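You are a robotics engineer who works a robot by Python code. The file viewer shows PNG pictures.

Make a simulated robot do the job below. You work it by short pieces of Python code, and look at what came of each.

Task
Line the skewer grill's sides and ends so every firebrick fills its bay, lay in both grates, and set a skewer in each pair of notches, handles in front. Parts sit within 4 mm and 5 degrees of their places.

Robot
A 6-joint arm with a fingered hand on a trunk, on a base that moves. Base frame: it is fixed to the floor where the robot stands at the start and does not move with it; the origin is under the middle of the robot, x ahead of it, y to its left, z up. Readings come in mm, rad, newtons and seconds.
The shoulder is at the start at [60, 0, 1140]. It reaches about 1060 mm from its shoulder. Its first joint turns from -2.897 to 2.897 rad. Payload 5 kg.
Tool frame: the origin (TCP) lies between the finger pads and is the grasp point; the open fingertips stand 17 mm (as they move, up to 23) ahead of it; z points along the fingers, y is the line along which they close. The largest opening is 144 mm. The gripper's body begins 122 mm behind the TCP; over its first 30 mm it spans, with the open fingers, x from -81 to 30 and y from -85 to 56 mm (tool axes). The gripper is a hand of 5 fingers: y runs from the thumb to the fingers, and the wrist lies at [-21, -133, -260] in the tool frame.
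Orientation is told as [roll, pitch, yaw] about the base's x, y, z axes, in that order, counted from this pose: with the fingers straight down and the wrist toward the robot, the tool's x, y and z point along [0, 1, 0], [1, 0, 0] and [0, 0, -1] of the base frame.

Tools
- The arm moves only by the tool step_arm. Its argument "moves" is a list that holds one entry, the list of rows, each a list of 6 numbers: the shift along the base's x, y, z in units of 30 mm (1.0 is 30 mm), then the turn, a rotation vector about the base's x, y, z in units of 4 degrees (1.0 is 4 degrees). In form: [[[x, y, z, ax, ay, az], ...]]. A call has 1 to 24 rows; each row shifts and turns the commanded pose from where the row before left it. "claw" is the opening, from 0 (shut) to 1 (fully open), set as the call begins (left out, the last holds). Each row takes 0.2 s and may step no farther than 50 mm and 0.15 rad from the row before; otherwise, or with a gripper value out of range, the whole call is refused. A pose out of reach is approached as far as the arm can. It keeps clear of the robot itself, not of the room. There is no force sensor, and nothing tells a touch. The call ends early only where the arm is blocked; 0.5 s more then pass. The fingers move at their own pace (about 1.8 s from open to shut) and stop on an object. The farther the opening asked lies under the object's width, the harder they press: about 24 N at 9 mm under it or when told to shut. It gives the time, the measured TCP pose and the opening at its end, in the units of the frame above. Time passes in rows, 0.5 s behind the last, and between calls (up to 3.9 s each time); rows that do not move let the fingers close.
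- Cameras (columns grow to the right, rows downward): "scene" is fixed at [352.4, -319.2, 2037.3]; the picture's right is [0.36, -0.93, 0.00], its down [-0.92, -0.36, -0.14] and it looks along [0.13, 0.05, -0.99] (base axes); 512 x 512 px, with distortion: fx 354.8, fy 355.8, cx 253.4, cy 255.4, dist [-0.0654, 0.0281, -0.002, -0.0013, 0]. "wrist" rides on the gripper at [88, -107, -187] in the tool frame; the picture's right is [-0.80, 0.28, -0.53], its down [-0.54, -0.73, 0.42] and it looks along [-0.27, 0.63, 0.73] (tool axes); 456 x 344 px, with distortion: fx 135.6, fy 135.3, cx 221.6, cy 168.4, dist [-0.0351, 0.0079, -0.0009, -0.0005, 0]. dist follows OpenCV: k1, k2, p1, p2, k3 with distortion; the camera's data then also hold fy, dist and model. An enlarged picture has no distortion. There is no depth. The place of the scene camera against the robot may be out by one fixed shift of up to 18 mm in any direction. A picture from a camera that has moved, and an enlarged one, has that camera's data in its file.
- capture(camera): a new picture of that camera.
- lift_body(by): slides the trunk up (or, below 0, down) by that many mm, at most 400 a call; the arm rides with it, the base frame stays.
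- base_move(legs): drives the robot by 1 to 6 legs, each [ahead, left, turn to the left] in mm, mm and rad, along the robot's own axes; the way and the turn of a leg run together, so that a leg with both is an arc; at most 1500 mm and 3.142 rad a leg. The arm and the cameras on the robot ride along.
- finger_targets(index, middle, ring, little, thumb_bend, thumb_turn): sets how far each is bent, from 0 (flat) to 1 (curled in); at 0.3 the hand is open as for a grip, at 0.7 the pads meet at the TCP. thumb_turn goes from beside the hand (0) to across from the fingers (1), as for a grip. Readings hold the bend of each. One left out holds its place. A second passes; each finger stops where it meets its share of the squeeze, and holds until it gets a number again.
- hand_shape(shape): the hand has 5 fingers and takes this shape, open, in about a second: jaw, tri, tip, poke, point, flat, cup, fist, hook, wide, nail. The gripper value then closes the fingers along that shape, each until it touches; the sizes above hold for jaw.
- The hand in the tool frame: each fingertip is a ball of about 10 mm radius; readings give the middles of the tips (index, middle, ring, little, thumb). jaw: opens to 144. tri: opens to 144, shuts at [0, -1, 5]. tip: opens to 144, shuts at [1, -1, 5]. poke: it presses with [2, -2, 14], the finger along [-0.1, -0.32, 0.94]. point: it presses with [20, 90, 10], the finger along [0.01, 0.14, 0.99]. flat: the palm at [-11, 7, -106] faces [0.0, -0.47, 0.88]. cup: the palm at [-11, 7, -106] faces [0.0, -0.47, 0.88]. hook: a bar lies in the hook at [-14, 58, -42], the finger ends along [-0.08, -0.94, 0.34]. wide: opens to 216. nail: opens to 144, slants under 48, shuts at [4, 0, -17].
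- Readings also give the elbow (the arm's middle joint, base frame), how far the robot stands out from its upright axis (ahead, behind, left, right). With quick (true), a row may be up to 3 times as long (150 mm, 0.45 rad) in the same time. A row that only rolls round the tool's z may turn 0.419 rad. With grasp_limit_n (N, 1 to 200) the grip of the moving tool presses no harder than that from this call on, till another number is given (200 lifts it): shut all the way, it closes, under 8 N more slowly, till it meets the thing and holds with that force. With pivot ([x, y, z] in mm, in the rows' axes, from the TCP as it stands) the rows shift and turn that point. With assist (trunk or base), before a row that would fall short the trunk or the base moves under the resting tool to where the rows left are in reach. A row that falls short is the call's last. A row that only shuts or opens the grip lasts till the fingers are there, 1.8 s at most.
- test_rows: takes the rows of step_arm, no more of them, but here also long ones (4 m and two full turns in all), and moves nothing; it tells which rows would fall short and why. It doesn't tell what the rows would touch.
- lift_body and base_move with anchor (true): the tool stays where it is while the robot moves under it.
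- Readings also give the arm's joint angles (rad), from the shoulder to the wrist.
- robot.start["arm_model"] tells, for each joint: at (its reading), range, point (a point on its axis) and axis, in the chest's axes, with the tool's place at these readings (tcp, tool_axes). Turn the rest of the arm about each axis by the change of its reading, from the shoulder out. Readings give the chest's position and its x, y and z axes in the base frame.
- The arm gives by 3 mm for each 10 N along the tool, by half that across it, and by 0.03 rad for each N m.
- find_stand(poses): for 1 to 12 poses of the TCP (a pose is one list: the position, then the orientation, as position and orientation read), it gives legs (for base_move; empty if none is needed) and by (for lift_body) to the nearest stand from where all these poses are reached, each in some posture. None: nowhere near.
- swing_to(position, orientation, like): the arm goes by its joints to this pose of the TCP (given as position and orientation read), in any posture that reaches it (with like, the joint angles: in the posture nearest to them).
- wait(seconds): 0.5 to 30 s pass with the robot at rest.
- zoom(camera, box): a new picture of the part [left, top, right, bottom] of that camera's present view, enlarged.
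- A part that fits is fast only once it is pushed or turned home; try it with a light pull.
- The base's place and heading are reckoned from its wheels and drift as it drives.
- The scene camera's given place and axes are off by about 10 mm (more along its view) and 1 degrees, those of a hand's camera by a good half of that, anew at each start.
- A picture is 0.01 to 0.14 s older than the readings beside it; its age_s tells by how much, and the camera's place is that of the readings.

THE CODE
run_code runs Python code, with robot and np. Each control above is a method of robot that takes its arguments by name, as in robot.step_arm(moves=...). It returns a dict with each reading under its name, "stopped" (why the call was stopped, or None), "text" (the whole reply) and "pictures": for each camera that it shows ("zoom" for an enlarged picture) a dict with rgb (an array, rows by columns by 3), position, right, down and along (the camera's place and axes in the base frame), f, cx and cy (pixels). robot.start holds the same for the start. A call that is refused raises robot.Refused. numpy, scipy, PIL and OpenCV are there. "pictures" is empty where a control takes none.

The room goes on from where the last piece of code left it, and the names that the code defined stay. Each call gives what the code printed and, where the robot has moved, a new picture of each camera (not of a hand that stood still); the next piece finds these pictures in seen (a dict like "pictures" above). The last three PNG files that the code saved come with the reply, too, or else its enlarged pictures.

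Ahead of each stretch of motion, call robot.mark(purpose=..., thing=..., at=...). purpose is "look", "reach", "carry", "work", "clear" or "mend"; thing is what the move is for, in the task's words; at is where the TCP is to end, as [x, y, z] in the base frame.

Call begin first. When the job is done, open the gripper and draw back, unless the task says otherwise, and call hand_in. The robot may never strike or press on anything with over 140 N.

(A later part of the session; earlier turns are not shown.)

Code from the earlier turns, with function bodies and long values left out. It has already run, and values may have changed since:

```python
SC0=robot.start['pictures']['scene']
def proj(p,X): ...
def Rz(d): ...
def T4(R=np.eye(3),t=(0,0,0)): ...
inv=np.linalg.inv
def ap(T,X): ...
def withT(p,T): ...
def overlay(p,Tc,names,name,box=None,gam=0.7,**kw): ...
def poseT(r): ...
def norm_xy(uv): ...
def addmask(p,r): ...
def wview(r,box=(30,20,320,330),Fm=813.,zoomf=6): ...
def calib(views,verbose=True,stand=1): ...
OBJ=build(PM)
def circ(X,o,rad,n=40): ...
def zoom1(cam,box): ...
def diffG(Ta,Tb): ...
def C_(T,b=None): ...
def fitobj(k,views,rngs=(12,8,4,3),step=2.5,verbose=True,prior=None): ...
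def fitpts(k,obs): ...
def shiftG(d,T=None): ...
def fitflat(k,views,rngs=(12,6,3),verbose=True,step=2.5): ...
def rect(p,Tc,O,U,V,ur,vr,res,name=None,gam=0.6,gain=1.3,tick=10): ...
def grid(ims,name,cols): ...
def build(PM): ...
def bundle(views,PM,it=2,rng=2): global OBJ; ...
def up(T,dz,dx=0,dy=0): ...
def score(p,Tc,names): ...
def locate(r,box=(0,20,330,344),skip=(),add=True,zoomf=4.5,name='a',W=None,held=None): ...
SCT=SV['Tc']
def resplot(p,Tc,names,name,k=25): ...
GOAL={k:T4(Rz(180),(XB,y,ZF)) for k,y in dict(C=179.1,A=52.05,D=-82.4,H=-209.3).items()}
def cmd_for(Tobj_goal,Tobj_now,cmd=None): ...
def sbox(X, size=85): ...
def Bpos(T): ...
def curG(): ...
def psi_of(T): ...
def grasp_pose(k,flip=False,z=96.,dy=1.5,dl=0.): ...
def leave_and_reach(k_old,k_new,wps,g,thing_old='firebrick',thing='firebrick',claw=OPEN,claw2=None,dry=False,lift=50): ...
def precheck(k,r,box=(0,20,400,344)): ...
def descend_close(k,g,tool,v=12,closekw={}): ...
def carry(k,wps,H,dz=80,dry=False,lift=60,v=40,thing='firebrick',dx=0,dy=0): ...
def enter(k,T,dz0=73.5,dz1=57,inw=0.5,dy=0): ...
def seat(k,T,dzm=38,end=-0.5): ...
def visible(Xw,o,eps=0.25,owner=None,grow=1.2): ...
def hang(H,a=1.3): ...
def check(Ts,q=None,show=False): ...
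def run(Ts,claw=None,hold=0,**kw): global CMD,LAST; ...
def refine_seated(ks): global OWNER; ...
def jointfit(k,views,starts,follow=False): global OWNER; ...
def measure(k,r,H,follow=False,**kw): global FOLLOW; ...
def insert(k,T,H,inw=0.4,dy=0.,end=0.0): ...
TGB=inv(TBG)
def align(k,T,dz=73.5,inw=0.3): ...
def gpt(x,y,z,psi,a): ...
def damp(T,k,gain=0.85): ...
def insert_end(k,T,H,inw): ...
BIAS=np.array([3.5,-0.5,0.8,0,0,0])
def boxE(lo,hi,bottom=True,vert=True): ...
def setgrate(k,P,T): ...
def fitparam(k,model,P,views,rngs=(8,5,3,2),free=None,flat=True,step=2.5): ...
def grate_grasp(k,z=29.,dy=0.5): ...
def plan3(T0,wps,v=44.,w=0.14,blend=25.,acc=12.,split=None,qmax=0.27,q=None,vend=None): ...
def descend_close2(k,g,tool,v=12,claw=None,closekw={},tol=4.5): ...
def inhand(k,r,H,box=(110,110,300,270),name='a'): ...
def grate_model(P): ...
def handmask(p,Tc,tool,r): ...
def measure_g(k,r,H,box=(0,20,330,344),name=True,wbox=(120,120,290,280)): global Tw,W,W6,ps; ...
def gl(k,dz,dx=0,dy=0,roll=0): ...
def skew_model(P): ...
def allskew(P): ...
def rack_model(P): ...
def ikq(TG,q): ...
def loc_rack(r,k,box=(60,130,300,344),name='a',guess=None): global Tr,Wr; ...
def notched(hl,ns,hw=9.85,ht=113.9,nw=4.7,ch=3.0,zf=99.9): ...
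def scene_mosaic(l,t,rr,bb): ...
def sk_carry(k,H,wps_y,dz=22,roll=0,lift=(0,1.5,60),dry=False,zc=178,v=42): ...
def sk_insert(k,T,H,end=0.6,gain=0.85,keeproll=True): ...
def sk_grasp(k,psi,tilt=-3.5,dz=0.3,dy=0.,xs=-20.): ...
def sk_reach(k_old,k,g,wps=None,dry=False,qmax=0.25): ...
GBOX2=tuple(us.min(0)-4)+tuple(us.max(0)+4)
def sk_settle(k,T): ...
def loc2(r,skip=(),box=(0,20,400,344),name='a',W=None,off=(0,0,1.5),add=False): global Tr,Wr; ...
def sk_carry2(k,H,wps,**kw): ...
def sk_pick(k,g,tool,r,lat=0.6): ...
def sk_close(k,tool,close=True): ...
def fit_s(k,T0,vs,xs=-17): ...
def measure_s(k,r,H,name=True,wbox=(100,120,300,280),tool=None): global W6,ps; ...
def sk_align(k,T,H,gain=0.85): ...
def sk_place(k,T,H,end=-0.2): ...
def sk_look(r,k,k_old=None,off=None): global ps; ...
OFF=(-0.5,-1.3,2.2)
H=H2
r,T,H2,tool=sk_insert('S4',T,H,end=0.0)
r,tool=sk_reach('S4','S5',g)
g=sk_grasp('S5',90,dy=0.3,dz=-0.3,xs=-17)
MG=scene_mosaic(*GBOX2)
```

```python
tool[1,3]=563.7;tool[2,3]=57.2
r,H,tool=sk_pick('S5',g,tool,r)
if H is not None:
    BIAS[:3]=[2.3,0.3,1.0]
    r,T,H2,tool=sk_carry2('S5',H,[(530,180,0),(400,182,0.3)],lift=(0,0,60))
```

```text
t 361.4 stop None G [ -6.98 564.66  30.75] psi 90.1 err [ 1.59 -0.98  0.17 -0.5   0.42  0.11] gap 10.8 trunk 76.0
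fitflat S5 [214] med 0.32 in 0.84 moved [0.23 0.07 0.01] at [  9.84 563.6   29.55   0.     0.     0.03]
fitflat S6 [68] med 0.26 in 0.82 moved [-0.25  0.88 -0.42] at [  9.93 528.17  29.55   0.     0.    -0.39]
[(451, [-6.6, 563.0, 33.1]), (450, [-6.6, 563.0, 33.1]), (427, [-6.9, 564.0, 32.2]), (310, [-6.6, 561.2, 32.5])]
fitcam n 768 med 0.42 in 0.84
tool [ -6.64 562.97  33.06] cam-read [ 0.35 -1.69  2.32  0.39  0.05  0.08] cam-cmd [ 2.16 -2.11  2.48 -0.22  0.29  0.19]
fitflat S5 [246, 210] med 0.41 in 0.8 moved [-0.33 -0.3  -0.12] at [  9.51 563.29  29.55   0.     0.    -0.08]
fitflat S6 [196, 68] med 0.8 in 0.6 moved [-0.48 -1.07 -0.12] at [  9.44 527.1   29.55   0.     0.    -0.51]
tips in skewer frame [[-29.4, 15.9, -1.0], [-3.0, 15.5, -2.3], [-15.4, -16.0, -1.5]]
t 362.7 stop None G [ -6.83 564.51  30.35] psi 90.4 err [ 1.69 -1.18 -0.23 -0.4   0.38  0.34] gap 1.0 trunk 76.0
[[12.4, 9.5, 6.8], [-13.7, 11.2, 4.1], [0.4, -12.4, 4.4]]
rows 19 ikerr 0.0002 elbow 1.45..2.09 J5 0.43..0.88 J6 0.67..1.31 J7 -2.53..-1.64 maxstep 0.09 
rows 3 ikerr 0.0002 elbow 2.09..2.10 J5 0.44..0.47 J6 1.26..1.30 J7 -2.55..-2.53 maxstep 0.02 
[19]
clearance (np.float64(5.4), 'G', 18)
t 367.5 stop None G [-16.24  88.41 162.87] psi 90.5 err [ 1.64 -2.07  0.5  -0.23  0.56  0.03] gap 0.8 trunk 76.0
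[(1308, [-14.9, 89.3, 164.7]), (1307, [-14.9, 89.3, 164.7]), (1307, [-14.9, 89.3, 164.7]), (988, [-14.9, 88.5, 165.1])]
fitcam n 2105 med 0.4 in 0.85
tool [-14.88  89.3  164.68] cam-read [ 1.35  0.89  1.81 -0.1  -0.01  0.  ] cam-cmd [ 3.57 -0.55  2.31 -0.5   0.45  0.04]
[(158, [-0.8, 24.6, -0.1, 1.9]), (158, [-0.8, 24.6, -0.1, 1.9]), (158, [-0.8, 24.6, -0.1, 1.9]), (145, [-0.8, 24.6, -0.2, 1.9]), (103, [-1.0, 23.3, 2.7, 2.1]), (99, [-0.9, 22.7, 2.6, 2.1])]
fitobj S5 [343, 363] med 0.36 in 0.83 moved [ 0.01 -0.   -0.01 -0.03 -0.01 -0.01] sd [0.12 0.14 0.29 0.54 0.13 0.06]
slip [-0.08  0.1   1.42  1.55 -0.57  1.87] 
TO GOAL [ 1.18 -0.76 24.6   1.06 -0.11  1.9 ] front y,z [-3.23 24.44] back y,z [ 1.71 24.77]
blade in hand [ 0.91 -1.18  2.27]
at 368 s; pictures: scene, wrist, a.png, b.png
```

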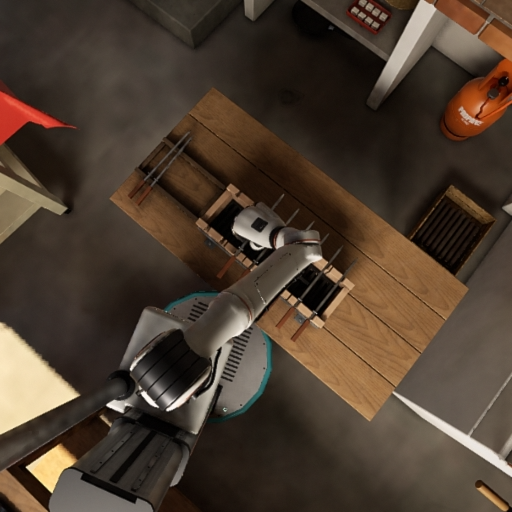

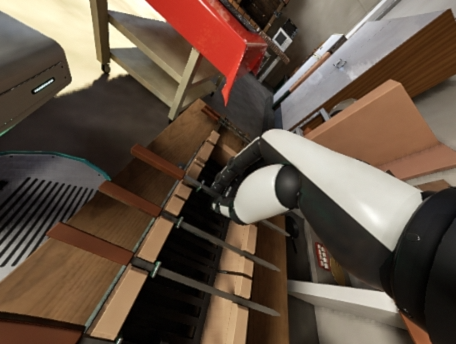

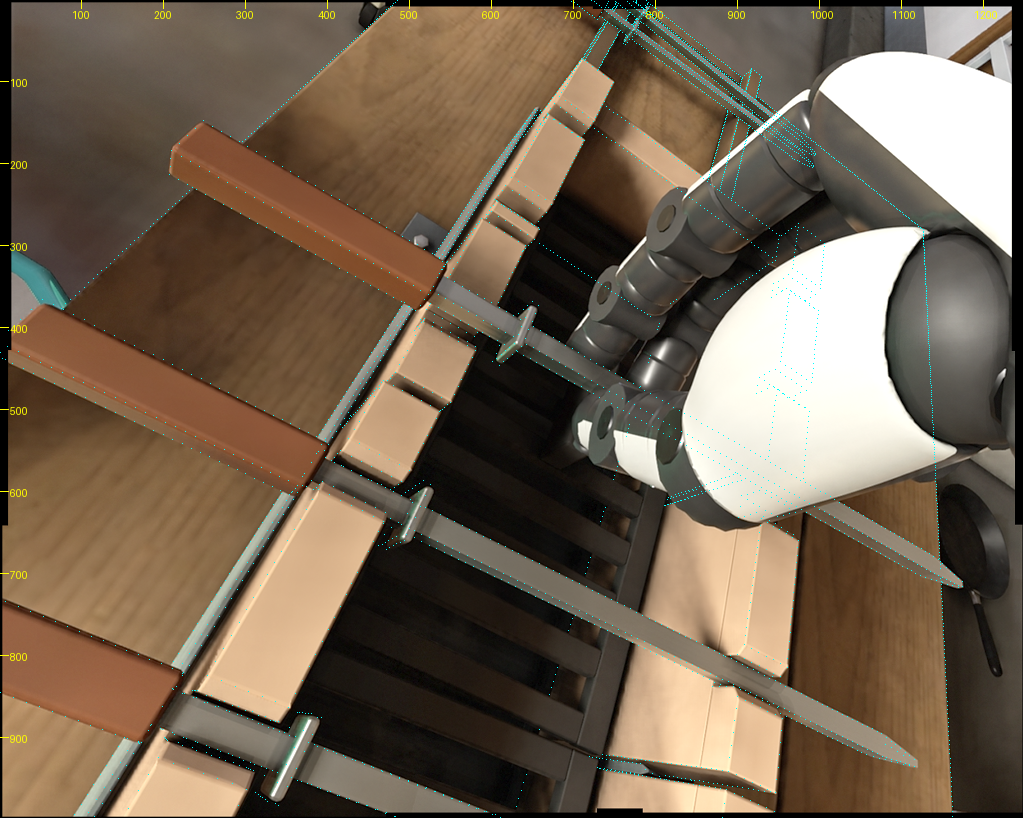

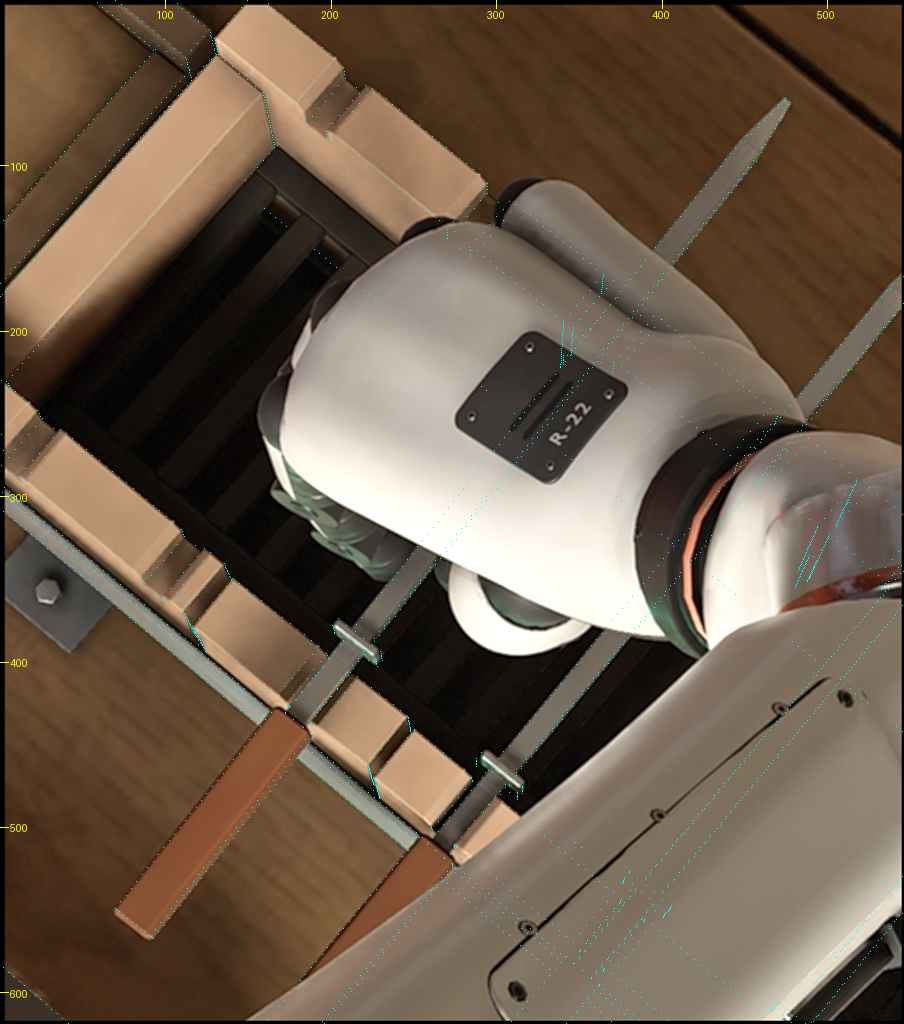

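```python
H=H2
r,T,H2,tool=sk_insert('S5',T,H,end=0.0)
```

```text
rows 7 ikerr 0.0001 elbow 2.07..2.12 J5 0.43..0.51 J6 1.22..1.30 J7 -2.53..-2.50 maxstep 0.03 
t 369.1 stop None G [-17.26  90.4  139.97] psi 88.8 err [ 1.81 -1.38  2.17 -0.06  0.14  0.21] gap 0.9 trunk 76.0
[(1259, [-16.0, 90.8, 140.5]), (1258, [-16.0, 90.8, 140.5]), (1257, [-16.0, 90.8, 140.5]), (961, [-16.0, 89.5, 140.9])]
fitcam n 2047 med 0.4 in 0.84
tool [-15.97  90.8  140.5 ] cam-read [ 1.29  0.4   0.52 -0.11  0.03  0.01] cam-cmd [ 3.44 -0.33  2.69 -0.21  0.14  0.22]
[(154, [-0.0, 1.0, 0.1, 0.1]), (154, [-0.0, 1.0, 0.1, 0.1]), (153, [-0.0, 1.0, 0.1, 0.1]), (153, [-0.0, 1.0, 0.1, 0.1]), (117, [-0.4, 4.5, -1.8, -0.0]), (87, [0.1, 1.0, -4.0, -0.2])]
fitobj S5 [350, 377] med 0.44 in 0.81 moved [ 0.07 -0.01 -0.01  0.05 -0.01 -0.01] sd [0.12 0.14 0.27 0.66 0.11 0.06]
slip [-0.13 -0.29  0.55  1.45  0.37 -0.07] 
TO GOAL [-0.05 -0.03  1.02  2.77  0.06  0.12] front y,z [-0.19  1.07] back y,z [0.14 0.96]
at 369 s; pictures: scene, wrist, a.png, b.png
```

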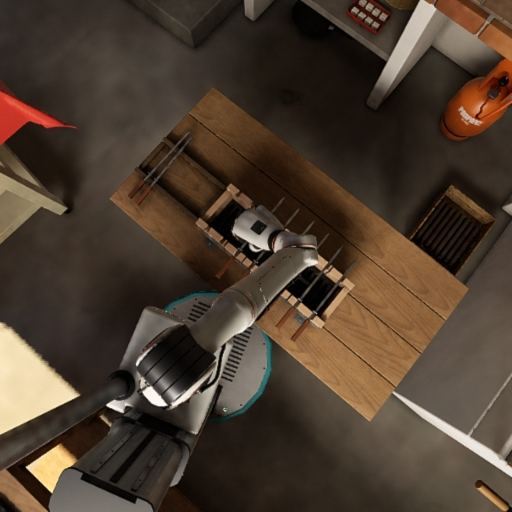

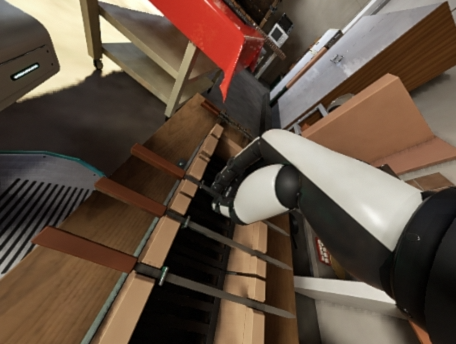

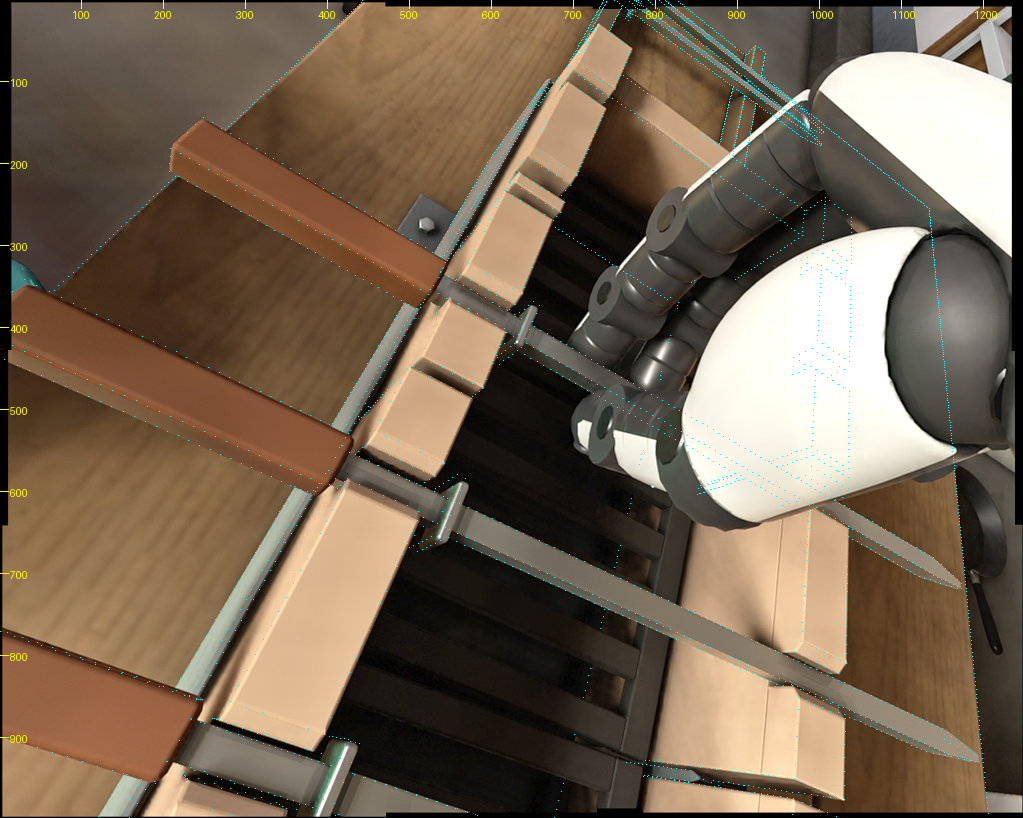

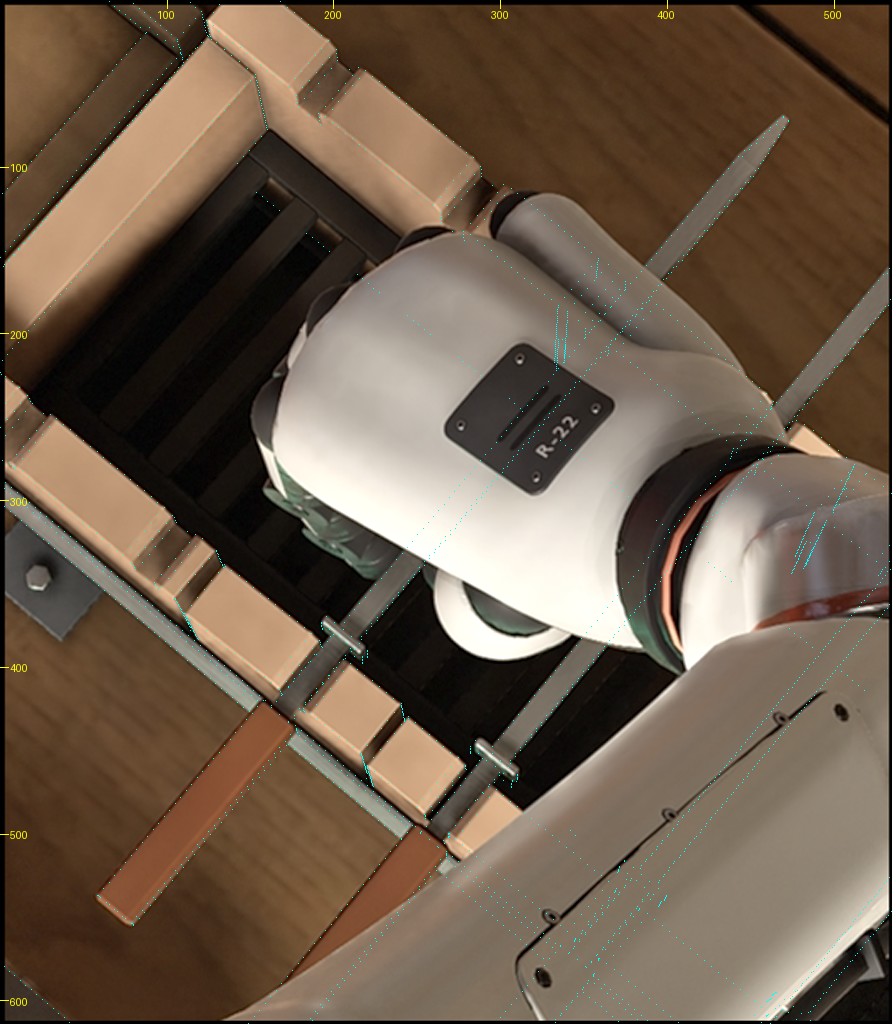

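```python
def rack_scene(ks):
    us=proj(withT(SC0,SCT),[[x,y,30] for x in(-165,175) for y in(470,560)]);p=scene_mosaic(*(us.min(0)-5),*(us.max(0)+5))
    for k in ks: fitflat(k,[(p,SCT)],rngs=(10,6,3,2))
    overlay(p,SCT,ks+['rack'],'c',gain=1.5)
rack_scene(['S6','S7'])
def sk_look(r,k,k_old=None,off=None):
    if k_old:
        MG=scene_mosaic(*GBOX2);fitflat(k_old,[(MG,SCT)],rngs=(8,5,3,2));print('placed',diffG(OBJ[k_old]['T'],GOAL[k_old]))
    tool=loc2(r,name=None,off=OFF,skip=['S7'] if (k=='S6' and k_old is None) else [])
    rd=up(TGB@poseT(r),OFF[2],OFF[0],OFF[1]);print('by reading',rd[:3,3])
    overlay(Wr,Tr,[n for n in OBJ if n not in('GL','GR')],'a',gain=1.6)
    tool[:3,3]=0.7*tool[:3,3]+0.3*rd[:3,3]
    tips=np.array(r['fingertips']);print('tips in skewer frame',ap(inv(OBJ[k]['T'])@tool,tips[[0,1,4]]).round(1).tolist())
    return tool
OFF=(-0.3,-1.4,2.0);BIAS[:3]=[1.5,-1.3,2.6]
g=sk_grasp('S6',90,dy=1.0,dz=0.3,xs=-17)
r,tool=sk_reach('S5','S6',g);print(diffG(tool,g))
```

```text
fitflat S6 [440] med 0.3 in 0.91 moved [-0.13 -0.09  0.45] at [  9.31 527.    29.55   0.     0.    -0.05]
fitflat S7 [412] med 0.26 in 0.92 moved [-0.4   0.91  0.08] at [  8.65 498.3   29.55   0.     0.     3.15]
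rows 19 ikerr 0.0002 elbow 1.57..2.11 J5 0.44..0.90 J6 0.68..1.30 J7 -2.52..-1.78 maxstep 0.09 
rows 3 ikerr 0.0001 elbow 1.57..1.57 J5 0.90..0.95 J6 0.67..0.68 J7 -1.94..-1.89 maxstep 0.02 
[4, 15]
t 371.5 stop None G [-16.01  95.55 178.27] psi 88.7 err [ 2.77 -1.68 -0.49 -0.46  0.41  0.07] gap 11.8 trunk 76.0
t 375.7 stop None G [ -7.42 528.7   53.53] psi 90.0 err [ 1.31 -1.64 -0.55 -0.36  0.31  0.09] gap 11.8 trunk 76.0
[[12.4, 15.7, 4.6], [-11.9, 16.3, 6.0], [-36.1, -9.8, -77.7], [-51.5, -12.2, -87.8], [-0.2, -17.0, 5.0]]
fitflat S5 [397] med 0.46 in 0.67 moved [-1.27  0.25  0.16] at [ -1.27  89.86 137.8    0.     0.     0.38]
placed [-1.27  0.24  0.    0.    0.    0.16]
[(569, [-8.1, 527.7, 55.8]), (569, [-8.1, 527.7, 55.8]), (569, [-8.1, 527.6, 55.8]), (457, [-8.2, 527.4, 56.6])]
fitcam n 771 med 0.27 in 0.93
tool [ -8.05 527.64  55.78] cam-read [-0.63 -1.05  2.24 -0.12  0.02  0.03] cam-cmd [ 1.13 -2.18  1.69 -0.56  0.2   0.12]
by reading [ -7.72 527.3   55.53]
tips in skewer frame [[-29.7, 16.4, 22.4], [-5.4, 17.1, 21.0], [-17.1, -16.2, 20.3]]
[-0.27 -0.99 21.01 -0.56  0.2   0.12]
at 376 s; pictures: scene, wrist, c.png, a.png
```

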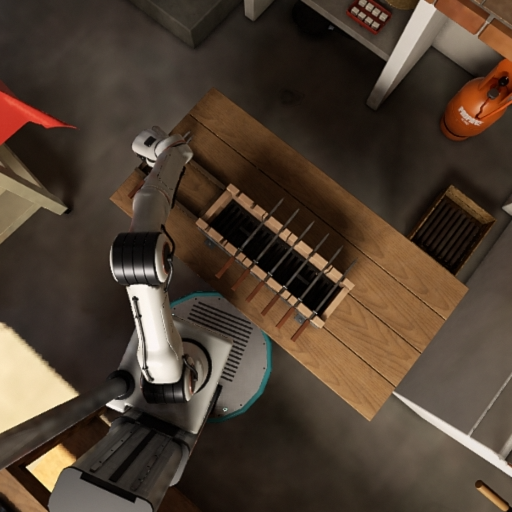

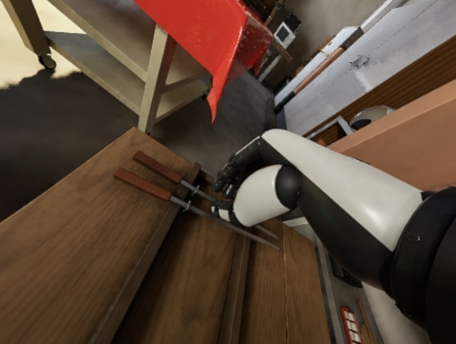

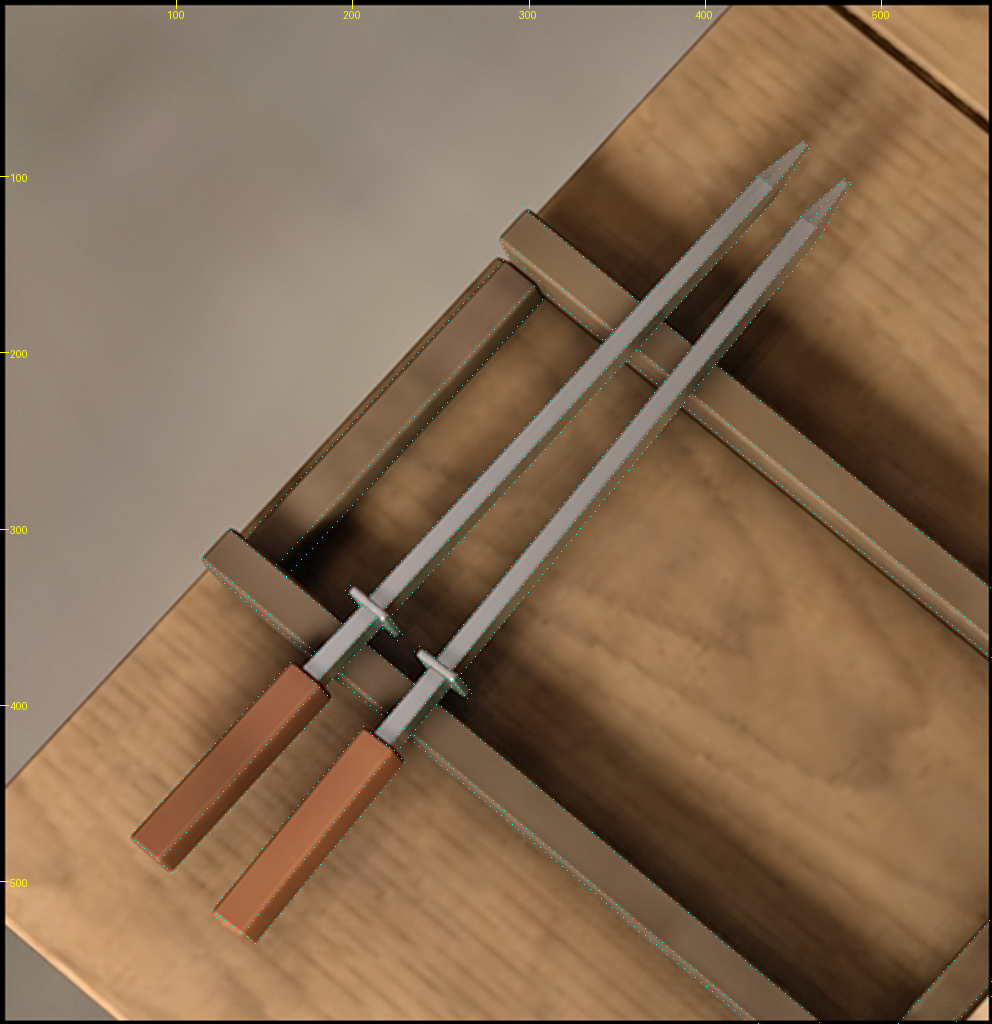

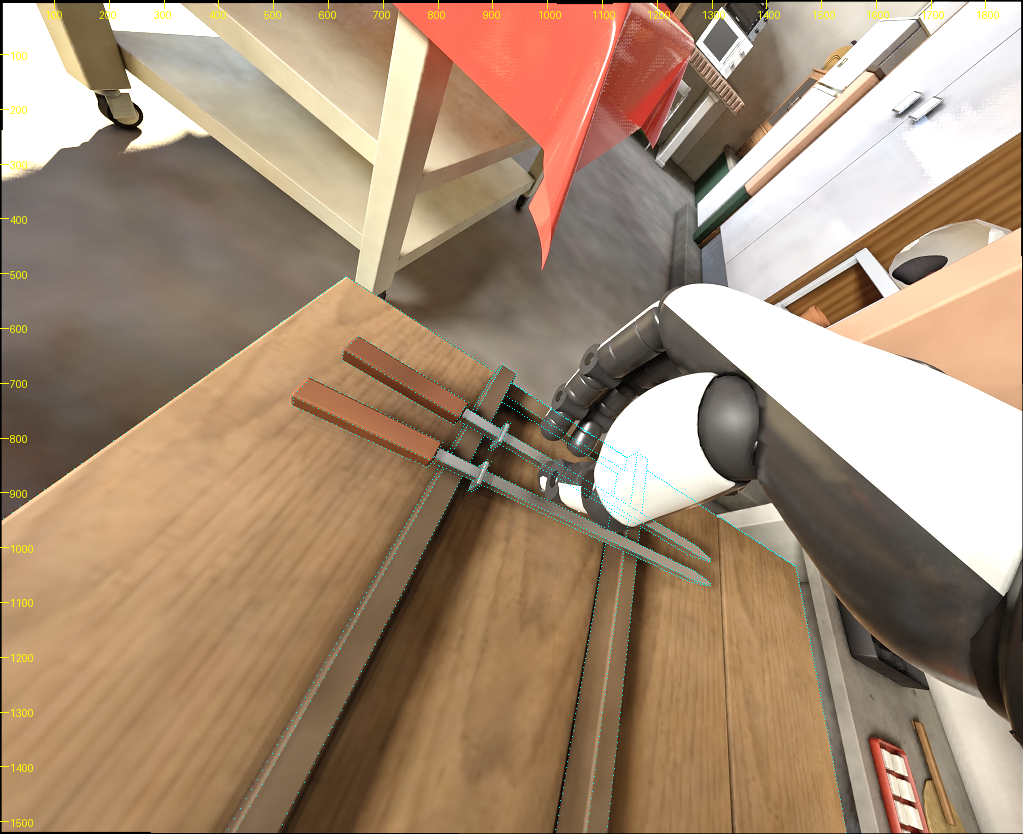

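```python
r,H,tool=sk_pick('S6',g,tool,r)
if H is not None:
    BIAS[:3]=[3.0,-0.2,1.6]
    r,T,H2,tool=sk_carry2('S6',H,[(500,180,0),(400,182,0.3)],lift=(0,0,60))
    rack_scene(['S7'])
```

```text
t 376.8 stop None G [ -6.7  530.23  32.93] psi 90.0 err [ 2.49 -0.42 -0.14 -0.36  0.31  0.09] gap 11.9 trunk 76.0
[(399, [-7.4, 528.3, 34.7]), (399, [-7.4, 528.3, 34.7]), (399, [-7.4, 528.3, 34.7]), (304, [-7.7, 527.1, 36.6])]
fitcam n 558 med 0.24 in 0.91
tool [ -7.38 528.27  34.68] cam-read [-0.68 -1.95  1.75 -0.16  0.12  0.04] cam-cmd [ 1.81 -1.55  1.6  -0.6   0.3   0.12]
by reading [ -7.   528.83  34.93]
tips in skewer frame [[-29.0, 17.3, 1.5], [-4.7, 18.0, -0.0], [-16.0, -15.9, 0.8]]
t 377.7 stop None G [ -6.54 530.07  32.43] psi 90.0 err [ 2.59 -0.62 -0.64 -0.36  0.31  0.09] gap 4.8 trunk 76.0
[[12.5, 12.0, 5.0], [-12.3, 10.4, 4.9], [0.1, -12.2, 3.2]]
rows 16 ikerr 0.0002 elbow 1.55..2.10 J5 0.52..0.93 J6 0.67..1.20 J7 -2.40..-1.70 maxstep 0.09 
rows 3 ikerr 0.0000 elbow 2.10..2.12 J5 0.53..0.57 J6 1.15..1.19 J7 -2.43..-2.40 maxstep 0.02 
[16]
clearance (np.float64(5.0), 'E', 15)
t 382.0 stop None G [-16.78 151.59 164.7 ] psi 90.2 err [ 3.03  0.24  1.34 -0.48  0.22  0.52] gap 4.4 trunk 76.0
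[(1064, [-16.3, 151.6, 164.5]), (1064, [-16.3, 151.6, 164.5]), (1064, [-16.3, 151.6, 164.5]), (745, [-16.3, 152.6, 165.3])]
fitcam n 1727 med 0.37 in 0.84
tool [-16.27 151.58 164.46] cam-read [ 0.5  -0.01 -0.24  0.    0.03 -0.04] cam-cmd [ 3.3   1.19  1.1  -0.52  0.09  0.49]
[(176, [1.2, 21.6, 0.8, -0.7]), (176, [1.2, 21.7, 0.8, -0.7]), (176, [1.2, 21.7, 0.8, -0.8]), (173, [1.2, 21.7, 0.8, -0.8]), (119, [0.2, 26.6, -1.6, -1.3]), (103, [2.0, 17.3, 3.7, -0.1])]
fitobj S6 [369, 305] med 0.27 in 0.93 moved [ 0.04  0.01 -0.01  0.03 -0.01 -0.01] sd [0.14 0.16 0.27 0.7  0.13 0.08]
slip [ 1.02 -0.28  0.16  0.62  0.75 -1.24] 
TO GOAL [ 1.32  1.2  21.64  0.1   0.83 -0.76] front y,z [ 2.19 22.72] back y,z [ 0.23 20.56]
blade in hand [-0.63 -0.69  4.75]
fitflat S7 [237] med 0.75 in 0.62 moved [-0.04 -1.24 -0.2 ] at [  8.67 497.06  29.55   0.     0.     2.95]
at 382 s; pictures: scene, wrist, a.png, b.png, c.png
```

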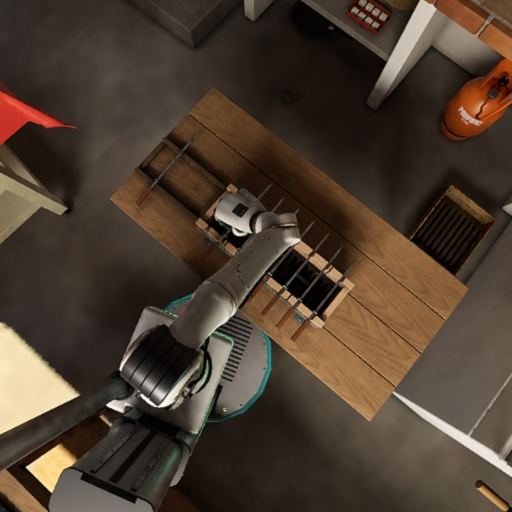

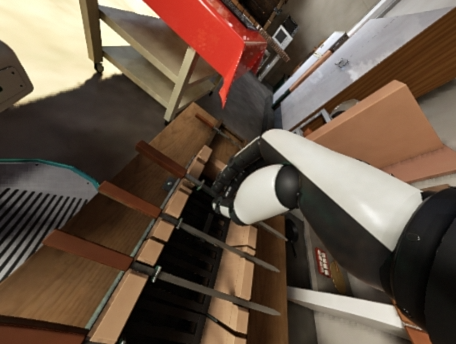

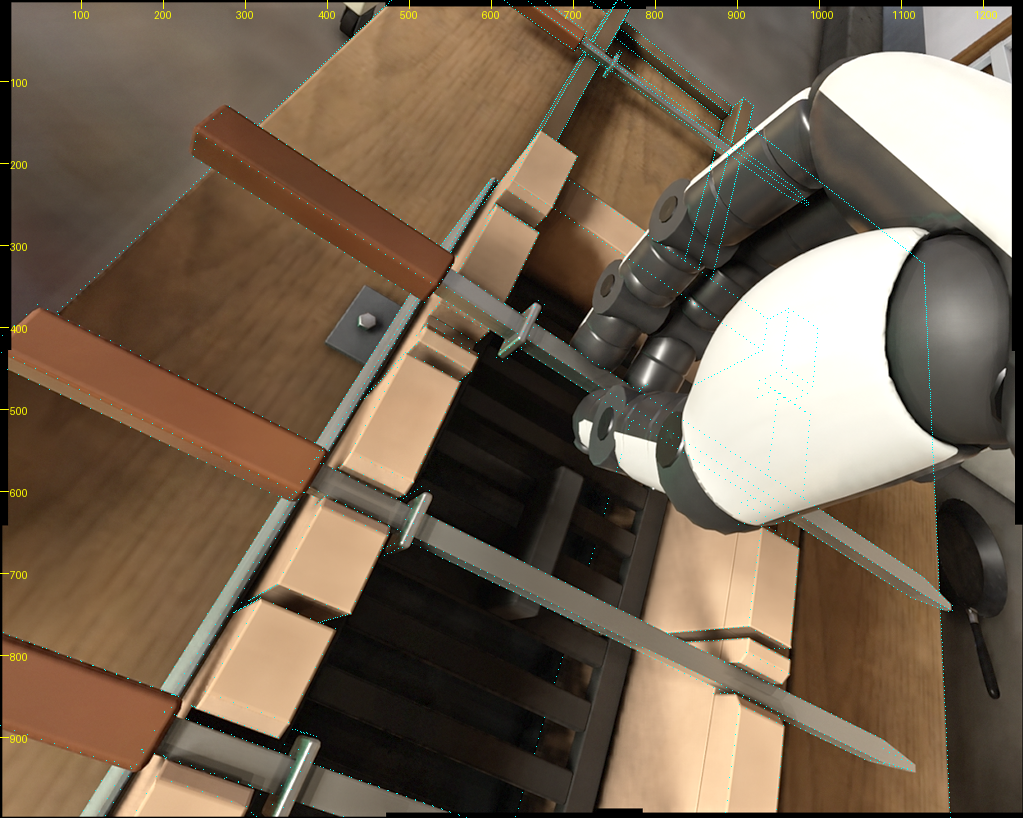

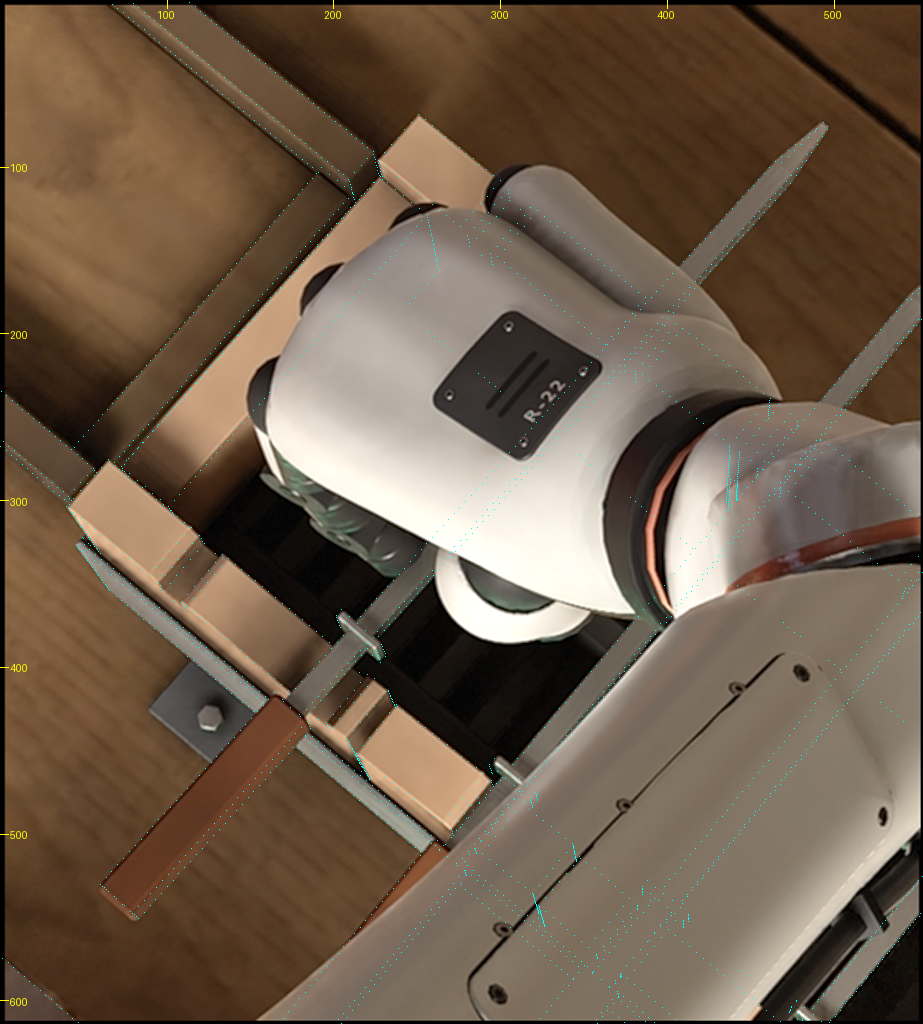

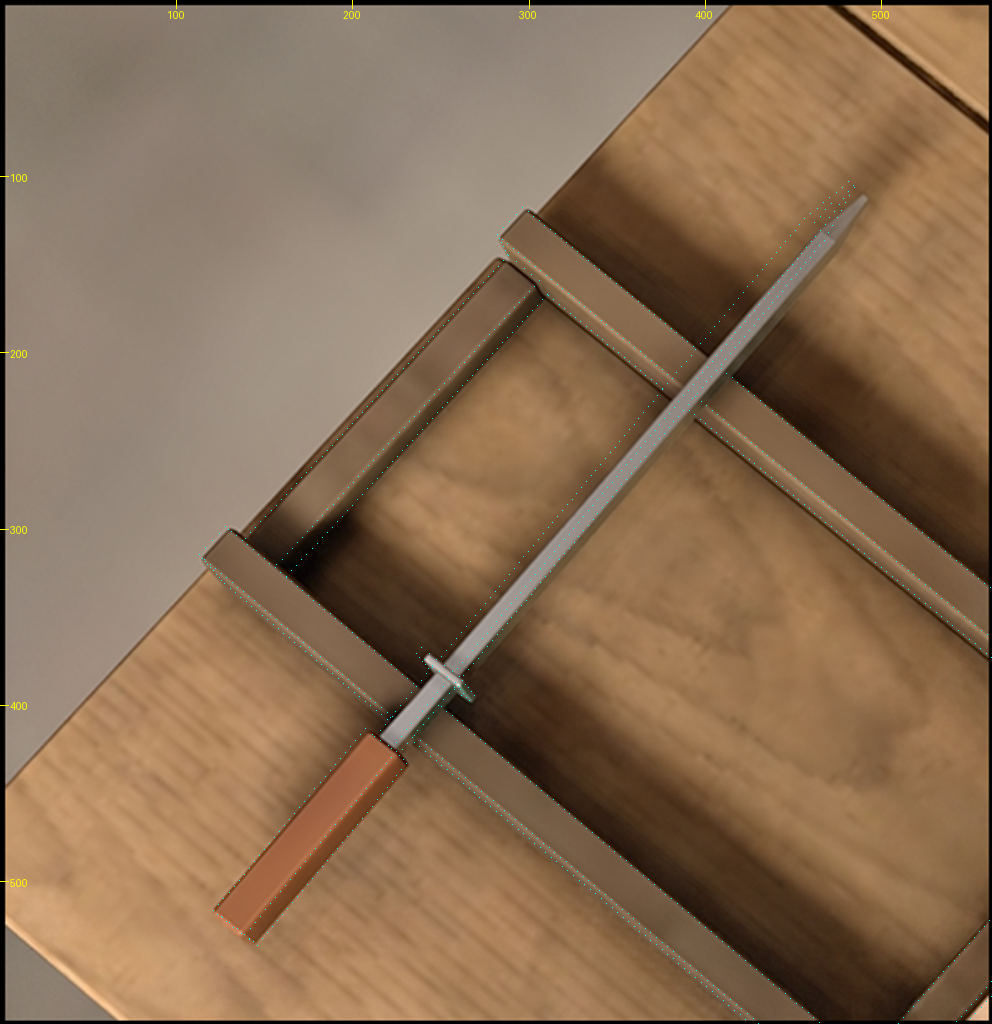

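```python
OBJ['S7']['T']=T4(Rz(1.7),(8.8,494.5,29.55));rack_scene(['S7'])
H=H2
r,T,H2,tool=sk_insert('S6',T,H,end=0.0)
```

```text
fitflat S7 [428] med 0.24 in 0.93 moved [ 0.04 -0.81 -0.12] at [  8.87 493.69  29.55   0.     0.     1.58]
rows 7 ikerr 0.0002 elbow 2.09..2.12 J5 0.52..0.57 J6 1.15..1.19 J7 -2.46..-2.38 maxstep 0.03 
t 383.7 stop None G [-18.5  149.44 143.2 ] psi 90.7 err [ 2.23 -0.4   1.78 -0.47  0.43  0.2 ] gap 4.4 trunk 76.0
[(1102, [-17.7, 149.0, 142.7]), (1101, [-17.7, 149.0, 142.7]), (1083, [-17.7, 149.1, 142.2]), (831, [-17.8, 149.9, 143.5])]
fitcam n 1801 med 0.42 in 0.85
tool [-17.74 149.   142.68] cam-read [ 0.75 -0.43 -0.52  0.02  0.02  0.05] cam-cmd [ 3.   -0.09  1.25 -0.56  0.27  0.24]
[(187, [-1.0, -0.2, -0.2, -0.2]), (185, [-1.0, -0.1, -0.2, -0.2]), (185, [-1.0, -0.1, -0.2, -0.2]), (159, [-1.0, -0.1, -0.4, -0.3]), (159, [-1.0, -0.1, -0.4, -0.3]), (103, [-1.8, 4.4, -2.8, -0.7])]
fitobj S6 [359, 356] med 0.38 in 0.93 moved [ 0.01 -0.06  0.15  0.21 -0.07 -0.03] sd [0.1  0.17 0.3  0.73 0.13 0.08]
slip [-0.78  0.19 -0.09  0.33 -0.41 -0.  ] 
TO GOAL [-0.87 -1.02 -0.04  0.39 -0.23 -0.24] front y,z [-0.71 -0.33] back y,z [-1.33  0.25]
at 384 s; pictures: scene, wrist, c.png, a.png, b.png
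```

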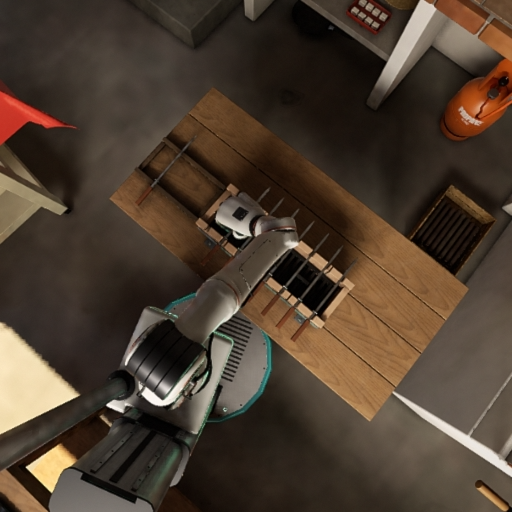

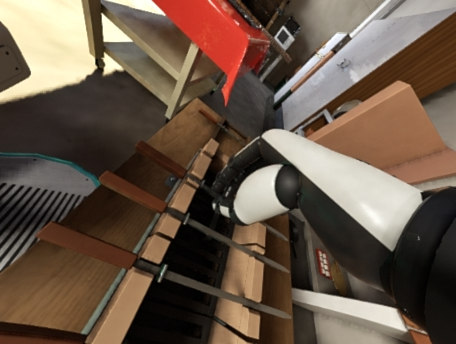

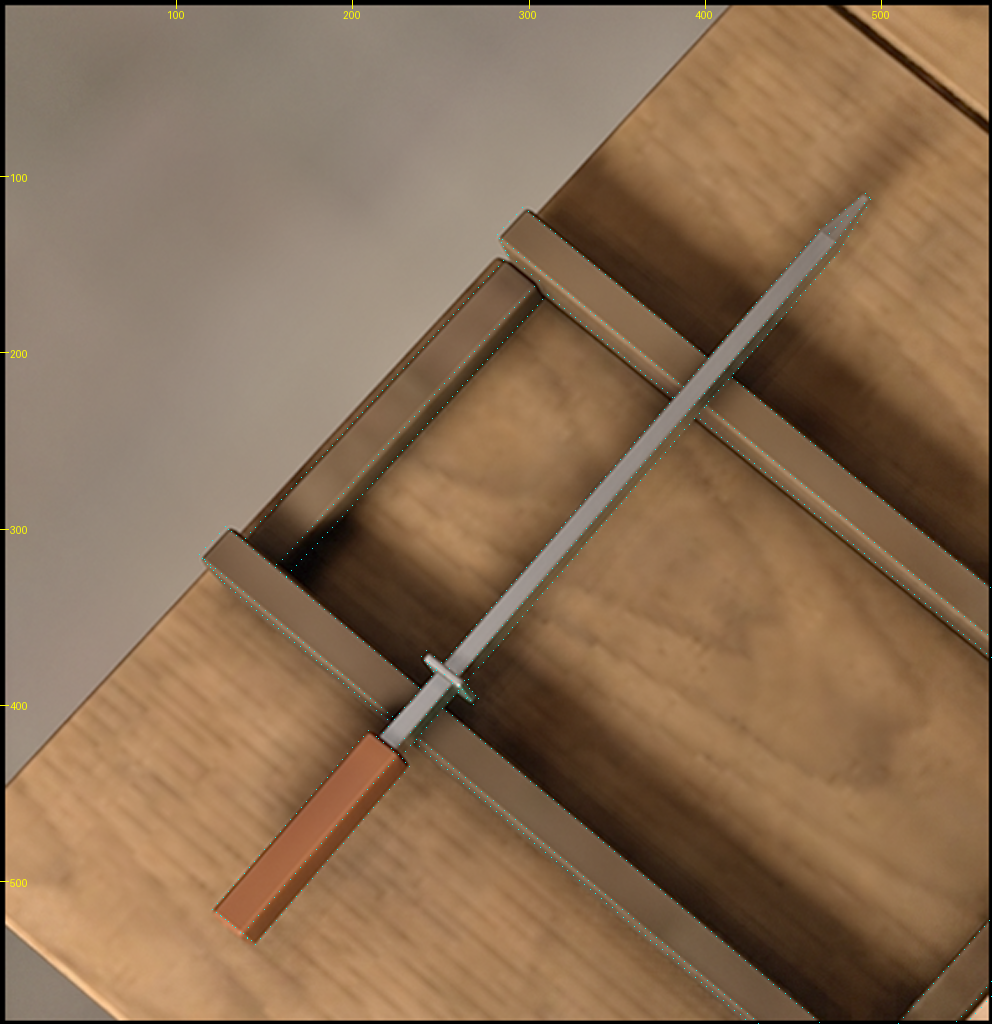

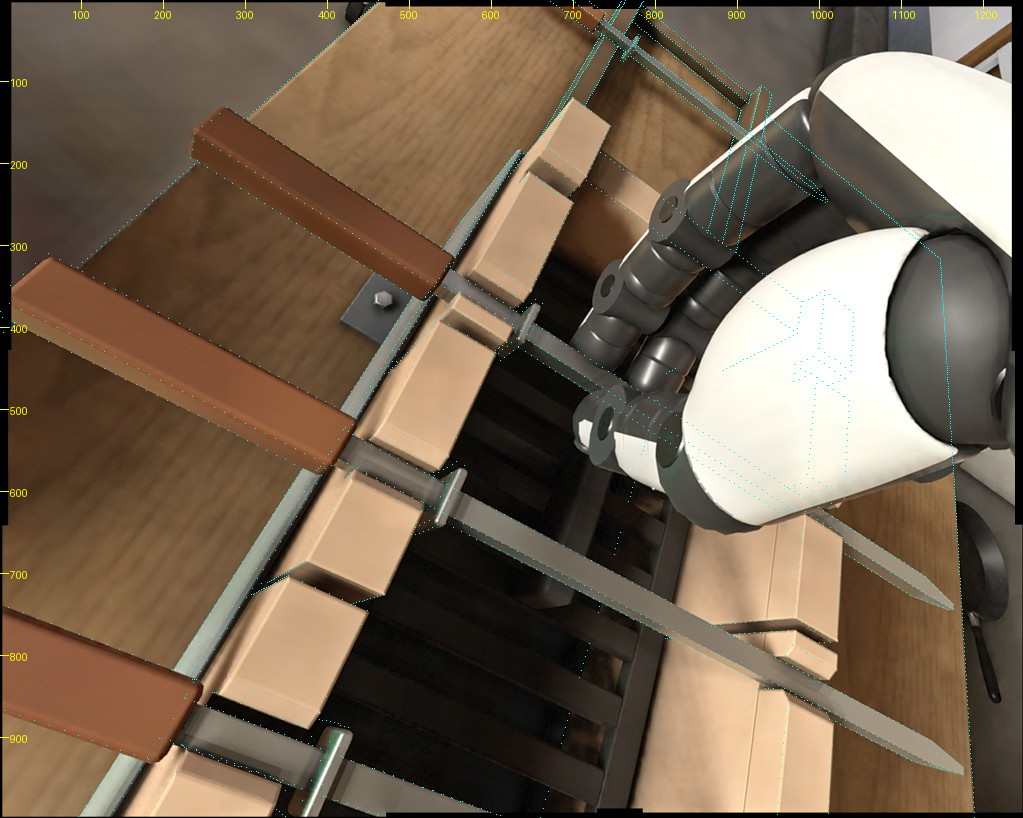

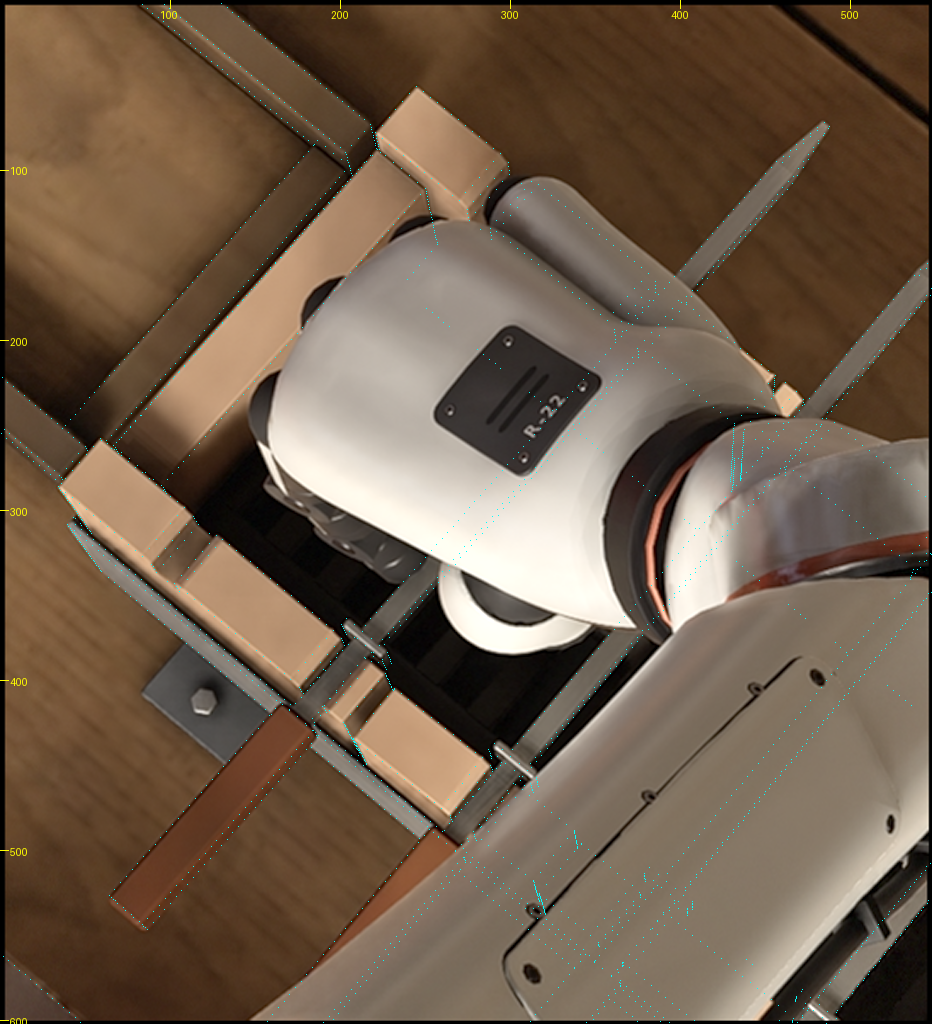

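```python
BIAS[:3]=[1.3,-1.8,1.8]
g=sk_grasp('S7',90,tilt=-7,dy=0.0,dz=0.6,xs=-17)
r,tool=sk_reach('S6','S7',g);d=diffG(tool,g);print(d);H=None
if np.abs(d[:2]).max()<4 and abs(d[2]-22)<5:
    r,H,tool=sk_pick('S7',g,tool,r)
if H is not None:
    BIAS[:3]=[3.2,0.5,1.3]
    r,T,H2,tool=sk_carry2('S7',H,[(470,180,0),(380,182,0.4)],lift=(0,0,60))
```

```text
rows 17 ikerr 0.0002 elbow 1.68..2.12 J5 0.51..1.03 J6 0.75..1.22 J7 -2.44..-2.02 maxstep 0.08 
rows 3 ikerr 0.0002 elbow 1.68..1.68 J5 1.03..1.08 J6 0.74..0.75 J7 -2.19..-2.14 maxstep 0.02 
[4, 13]
t 385.9 stop None G [-17.66 154.87 180.1 ] psi 90.7 err [ 2.78 -0.25 -2.22 -0.59  0.32  0.15] gap 12.5 trunk 76.0
t 389.5 stop None G [ -8.43 494.35  54.22] psi 91.8 err [ 0.66 -1.16 -0.99 -0.57  0.42  0.24] gap 12.7 trunk 76.0
[[13.0, 14.7, 5.0], [-12.0, 15.8, 5.0], [-35.0, -10.4, -77.7], [-51.1, -11.8, -88.8], [0.2, -16.7, 3.8]]
fitflat S6 [356] med 0.19 in 0.89 moved [-1.02 -1.1  -0.2 ] at [ -1.03 148.44 137.8    0.     0.    -0.63]
placed [-1.03 -1.09  0.    0.    0.   -0.2 ]
[(474, [-7.7, 493.7, 56.1]), (474, [-7.7, 493.7, 56.1]), (474, [-7.7, 493.7, 56.1]), (474, [-7.7, 493.7, 56.1])]
fitcam n 614 med 0.22 in 0.91
tool [ -7.73 493.74  56.13] cam-read [ 0.7  -0.61  1.91 -0.11 -0.04  0.1 ] cam-cmd [ 1.7  -1.5   0.92 -0.79  0.17  0.35]
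by reading [ -8.73 492.95  56.22]
tips in skewer frame [[-30.0, 15.3, 23.3], [-5.0, 16.6, 23.3], [-17.0, -15.9, 21.0]]
[ 0.1   0.07 21.15 -0.79  0.17  0.35]
t 390.8 stop None G [ -7.15 493.32  33.02] psi 91.8 err [ 1.54 -2.54 -1.04 -0.57  0.42  0.24] gap 12.7 trunk 76.0
[(451, [-8.3, 492.8, 35.6]), (450, [-8.3, 492.8, 35.6]), (450, [-8.3, 492.8, 35.6]), (349, [-8.6, 491.5, 37.4])]
fitcam n 585 med 0.2 in 0.93
tool [ -8.32 492.84  35.57] cam-read [-1.16 -0.48  2.55 -0.12 -0.    0.1 ] cam-cmd [ 1.12 -2.4   1.5  -0.8   0.21  0.34]
by reading [ -7.45 491.92  35.02]
tips in skewer frame [[-30.1, 14.4, 2.5], [-5.1, 15.7, 2.5], [-17.1, -16.9, 0.3]]
t 392.1 stop None G [ -8.36 495.02  33.52] psi 91.8 err [ 0.94 -0.54 -0.54 -0.66  0.33  0.23] gap 3.2 trunk 76.0
[[12.2, 12.8, 5.1], [-12.0, 10.9, 5.8], [0.6, -12.0, 4.4]]
rows 14 ikerr 0.0002 elbow 1.66..2.10 J5 0.64..1.06 J6 0.74..1.15 J7 -2.38..-1.90 maxstep 0.10 
rows 3 ikerr 0.0000 elbow 2.10..2.11 J5 0.65..0.69 J6 1.11..1.15 J7 -2.42..-2.38 maxstep 0.02 
[14]
clearance (np.float64(5.3), 'E', 13)
t 395.3 stop None G [-17.53 207.62 163.22] psi 90.2 err [ 1.99 -2.3  -1.22 -0.18  0.18  0.29] gap 2.8 trunk 76.0
[(955, [-16.9, 208.1, 164.8]), (953, [-16.9, 208.1, 164.8]), (940, [-17.0, 208.0, 164.8]), (914, [-16.9, 208.2, 164.5])]
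fitcam n 1473 med 0.36 in 0.86
tool [-16.94 208.09 164.83] cam-read [ 0.59  0.47  1.61 -0.05  0.01  0.02] cam-cmd [ 3.21 -1.07  0.39 -0.28  0.12  0.3 ]
[(202, [-2.0, 20.8, 1.1, -0.8]), (202, [-2.0, 20.8, 1.0, -0.9]), (202, [-2.0, 20.9, 1.0, -0.9]), (202, [-2.0, 20.8, 1.0, -0.9]), (202, [-2.0, 20.8, 1.0, -0.9]), (135, [-2.9, 24.6, -1.9, -1.6])]
fitobj S7 [403, 363] med 0.34 in 0.93 moved [-0.01 -0.02  0.03  0.   -0.03 -0.02] sd [0.1  0.18 0.29 0.71 0.15 0.09]
slip [-0.29 -0.47 -0.2  -0.38  0.94 -1.16] 
TO GOAL [-0.29 -1.98 20.85 -0.66  1.06 -0.86] front y,z [-0.86 22.21] back y,z [-3.11 19.49]
blade in hand [ 0.31 -0.91  5.8 ]
at 395 s; pictures: scene, wrist, a.png, b.png
```

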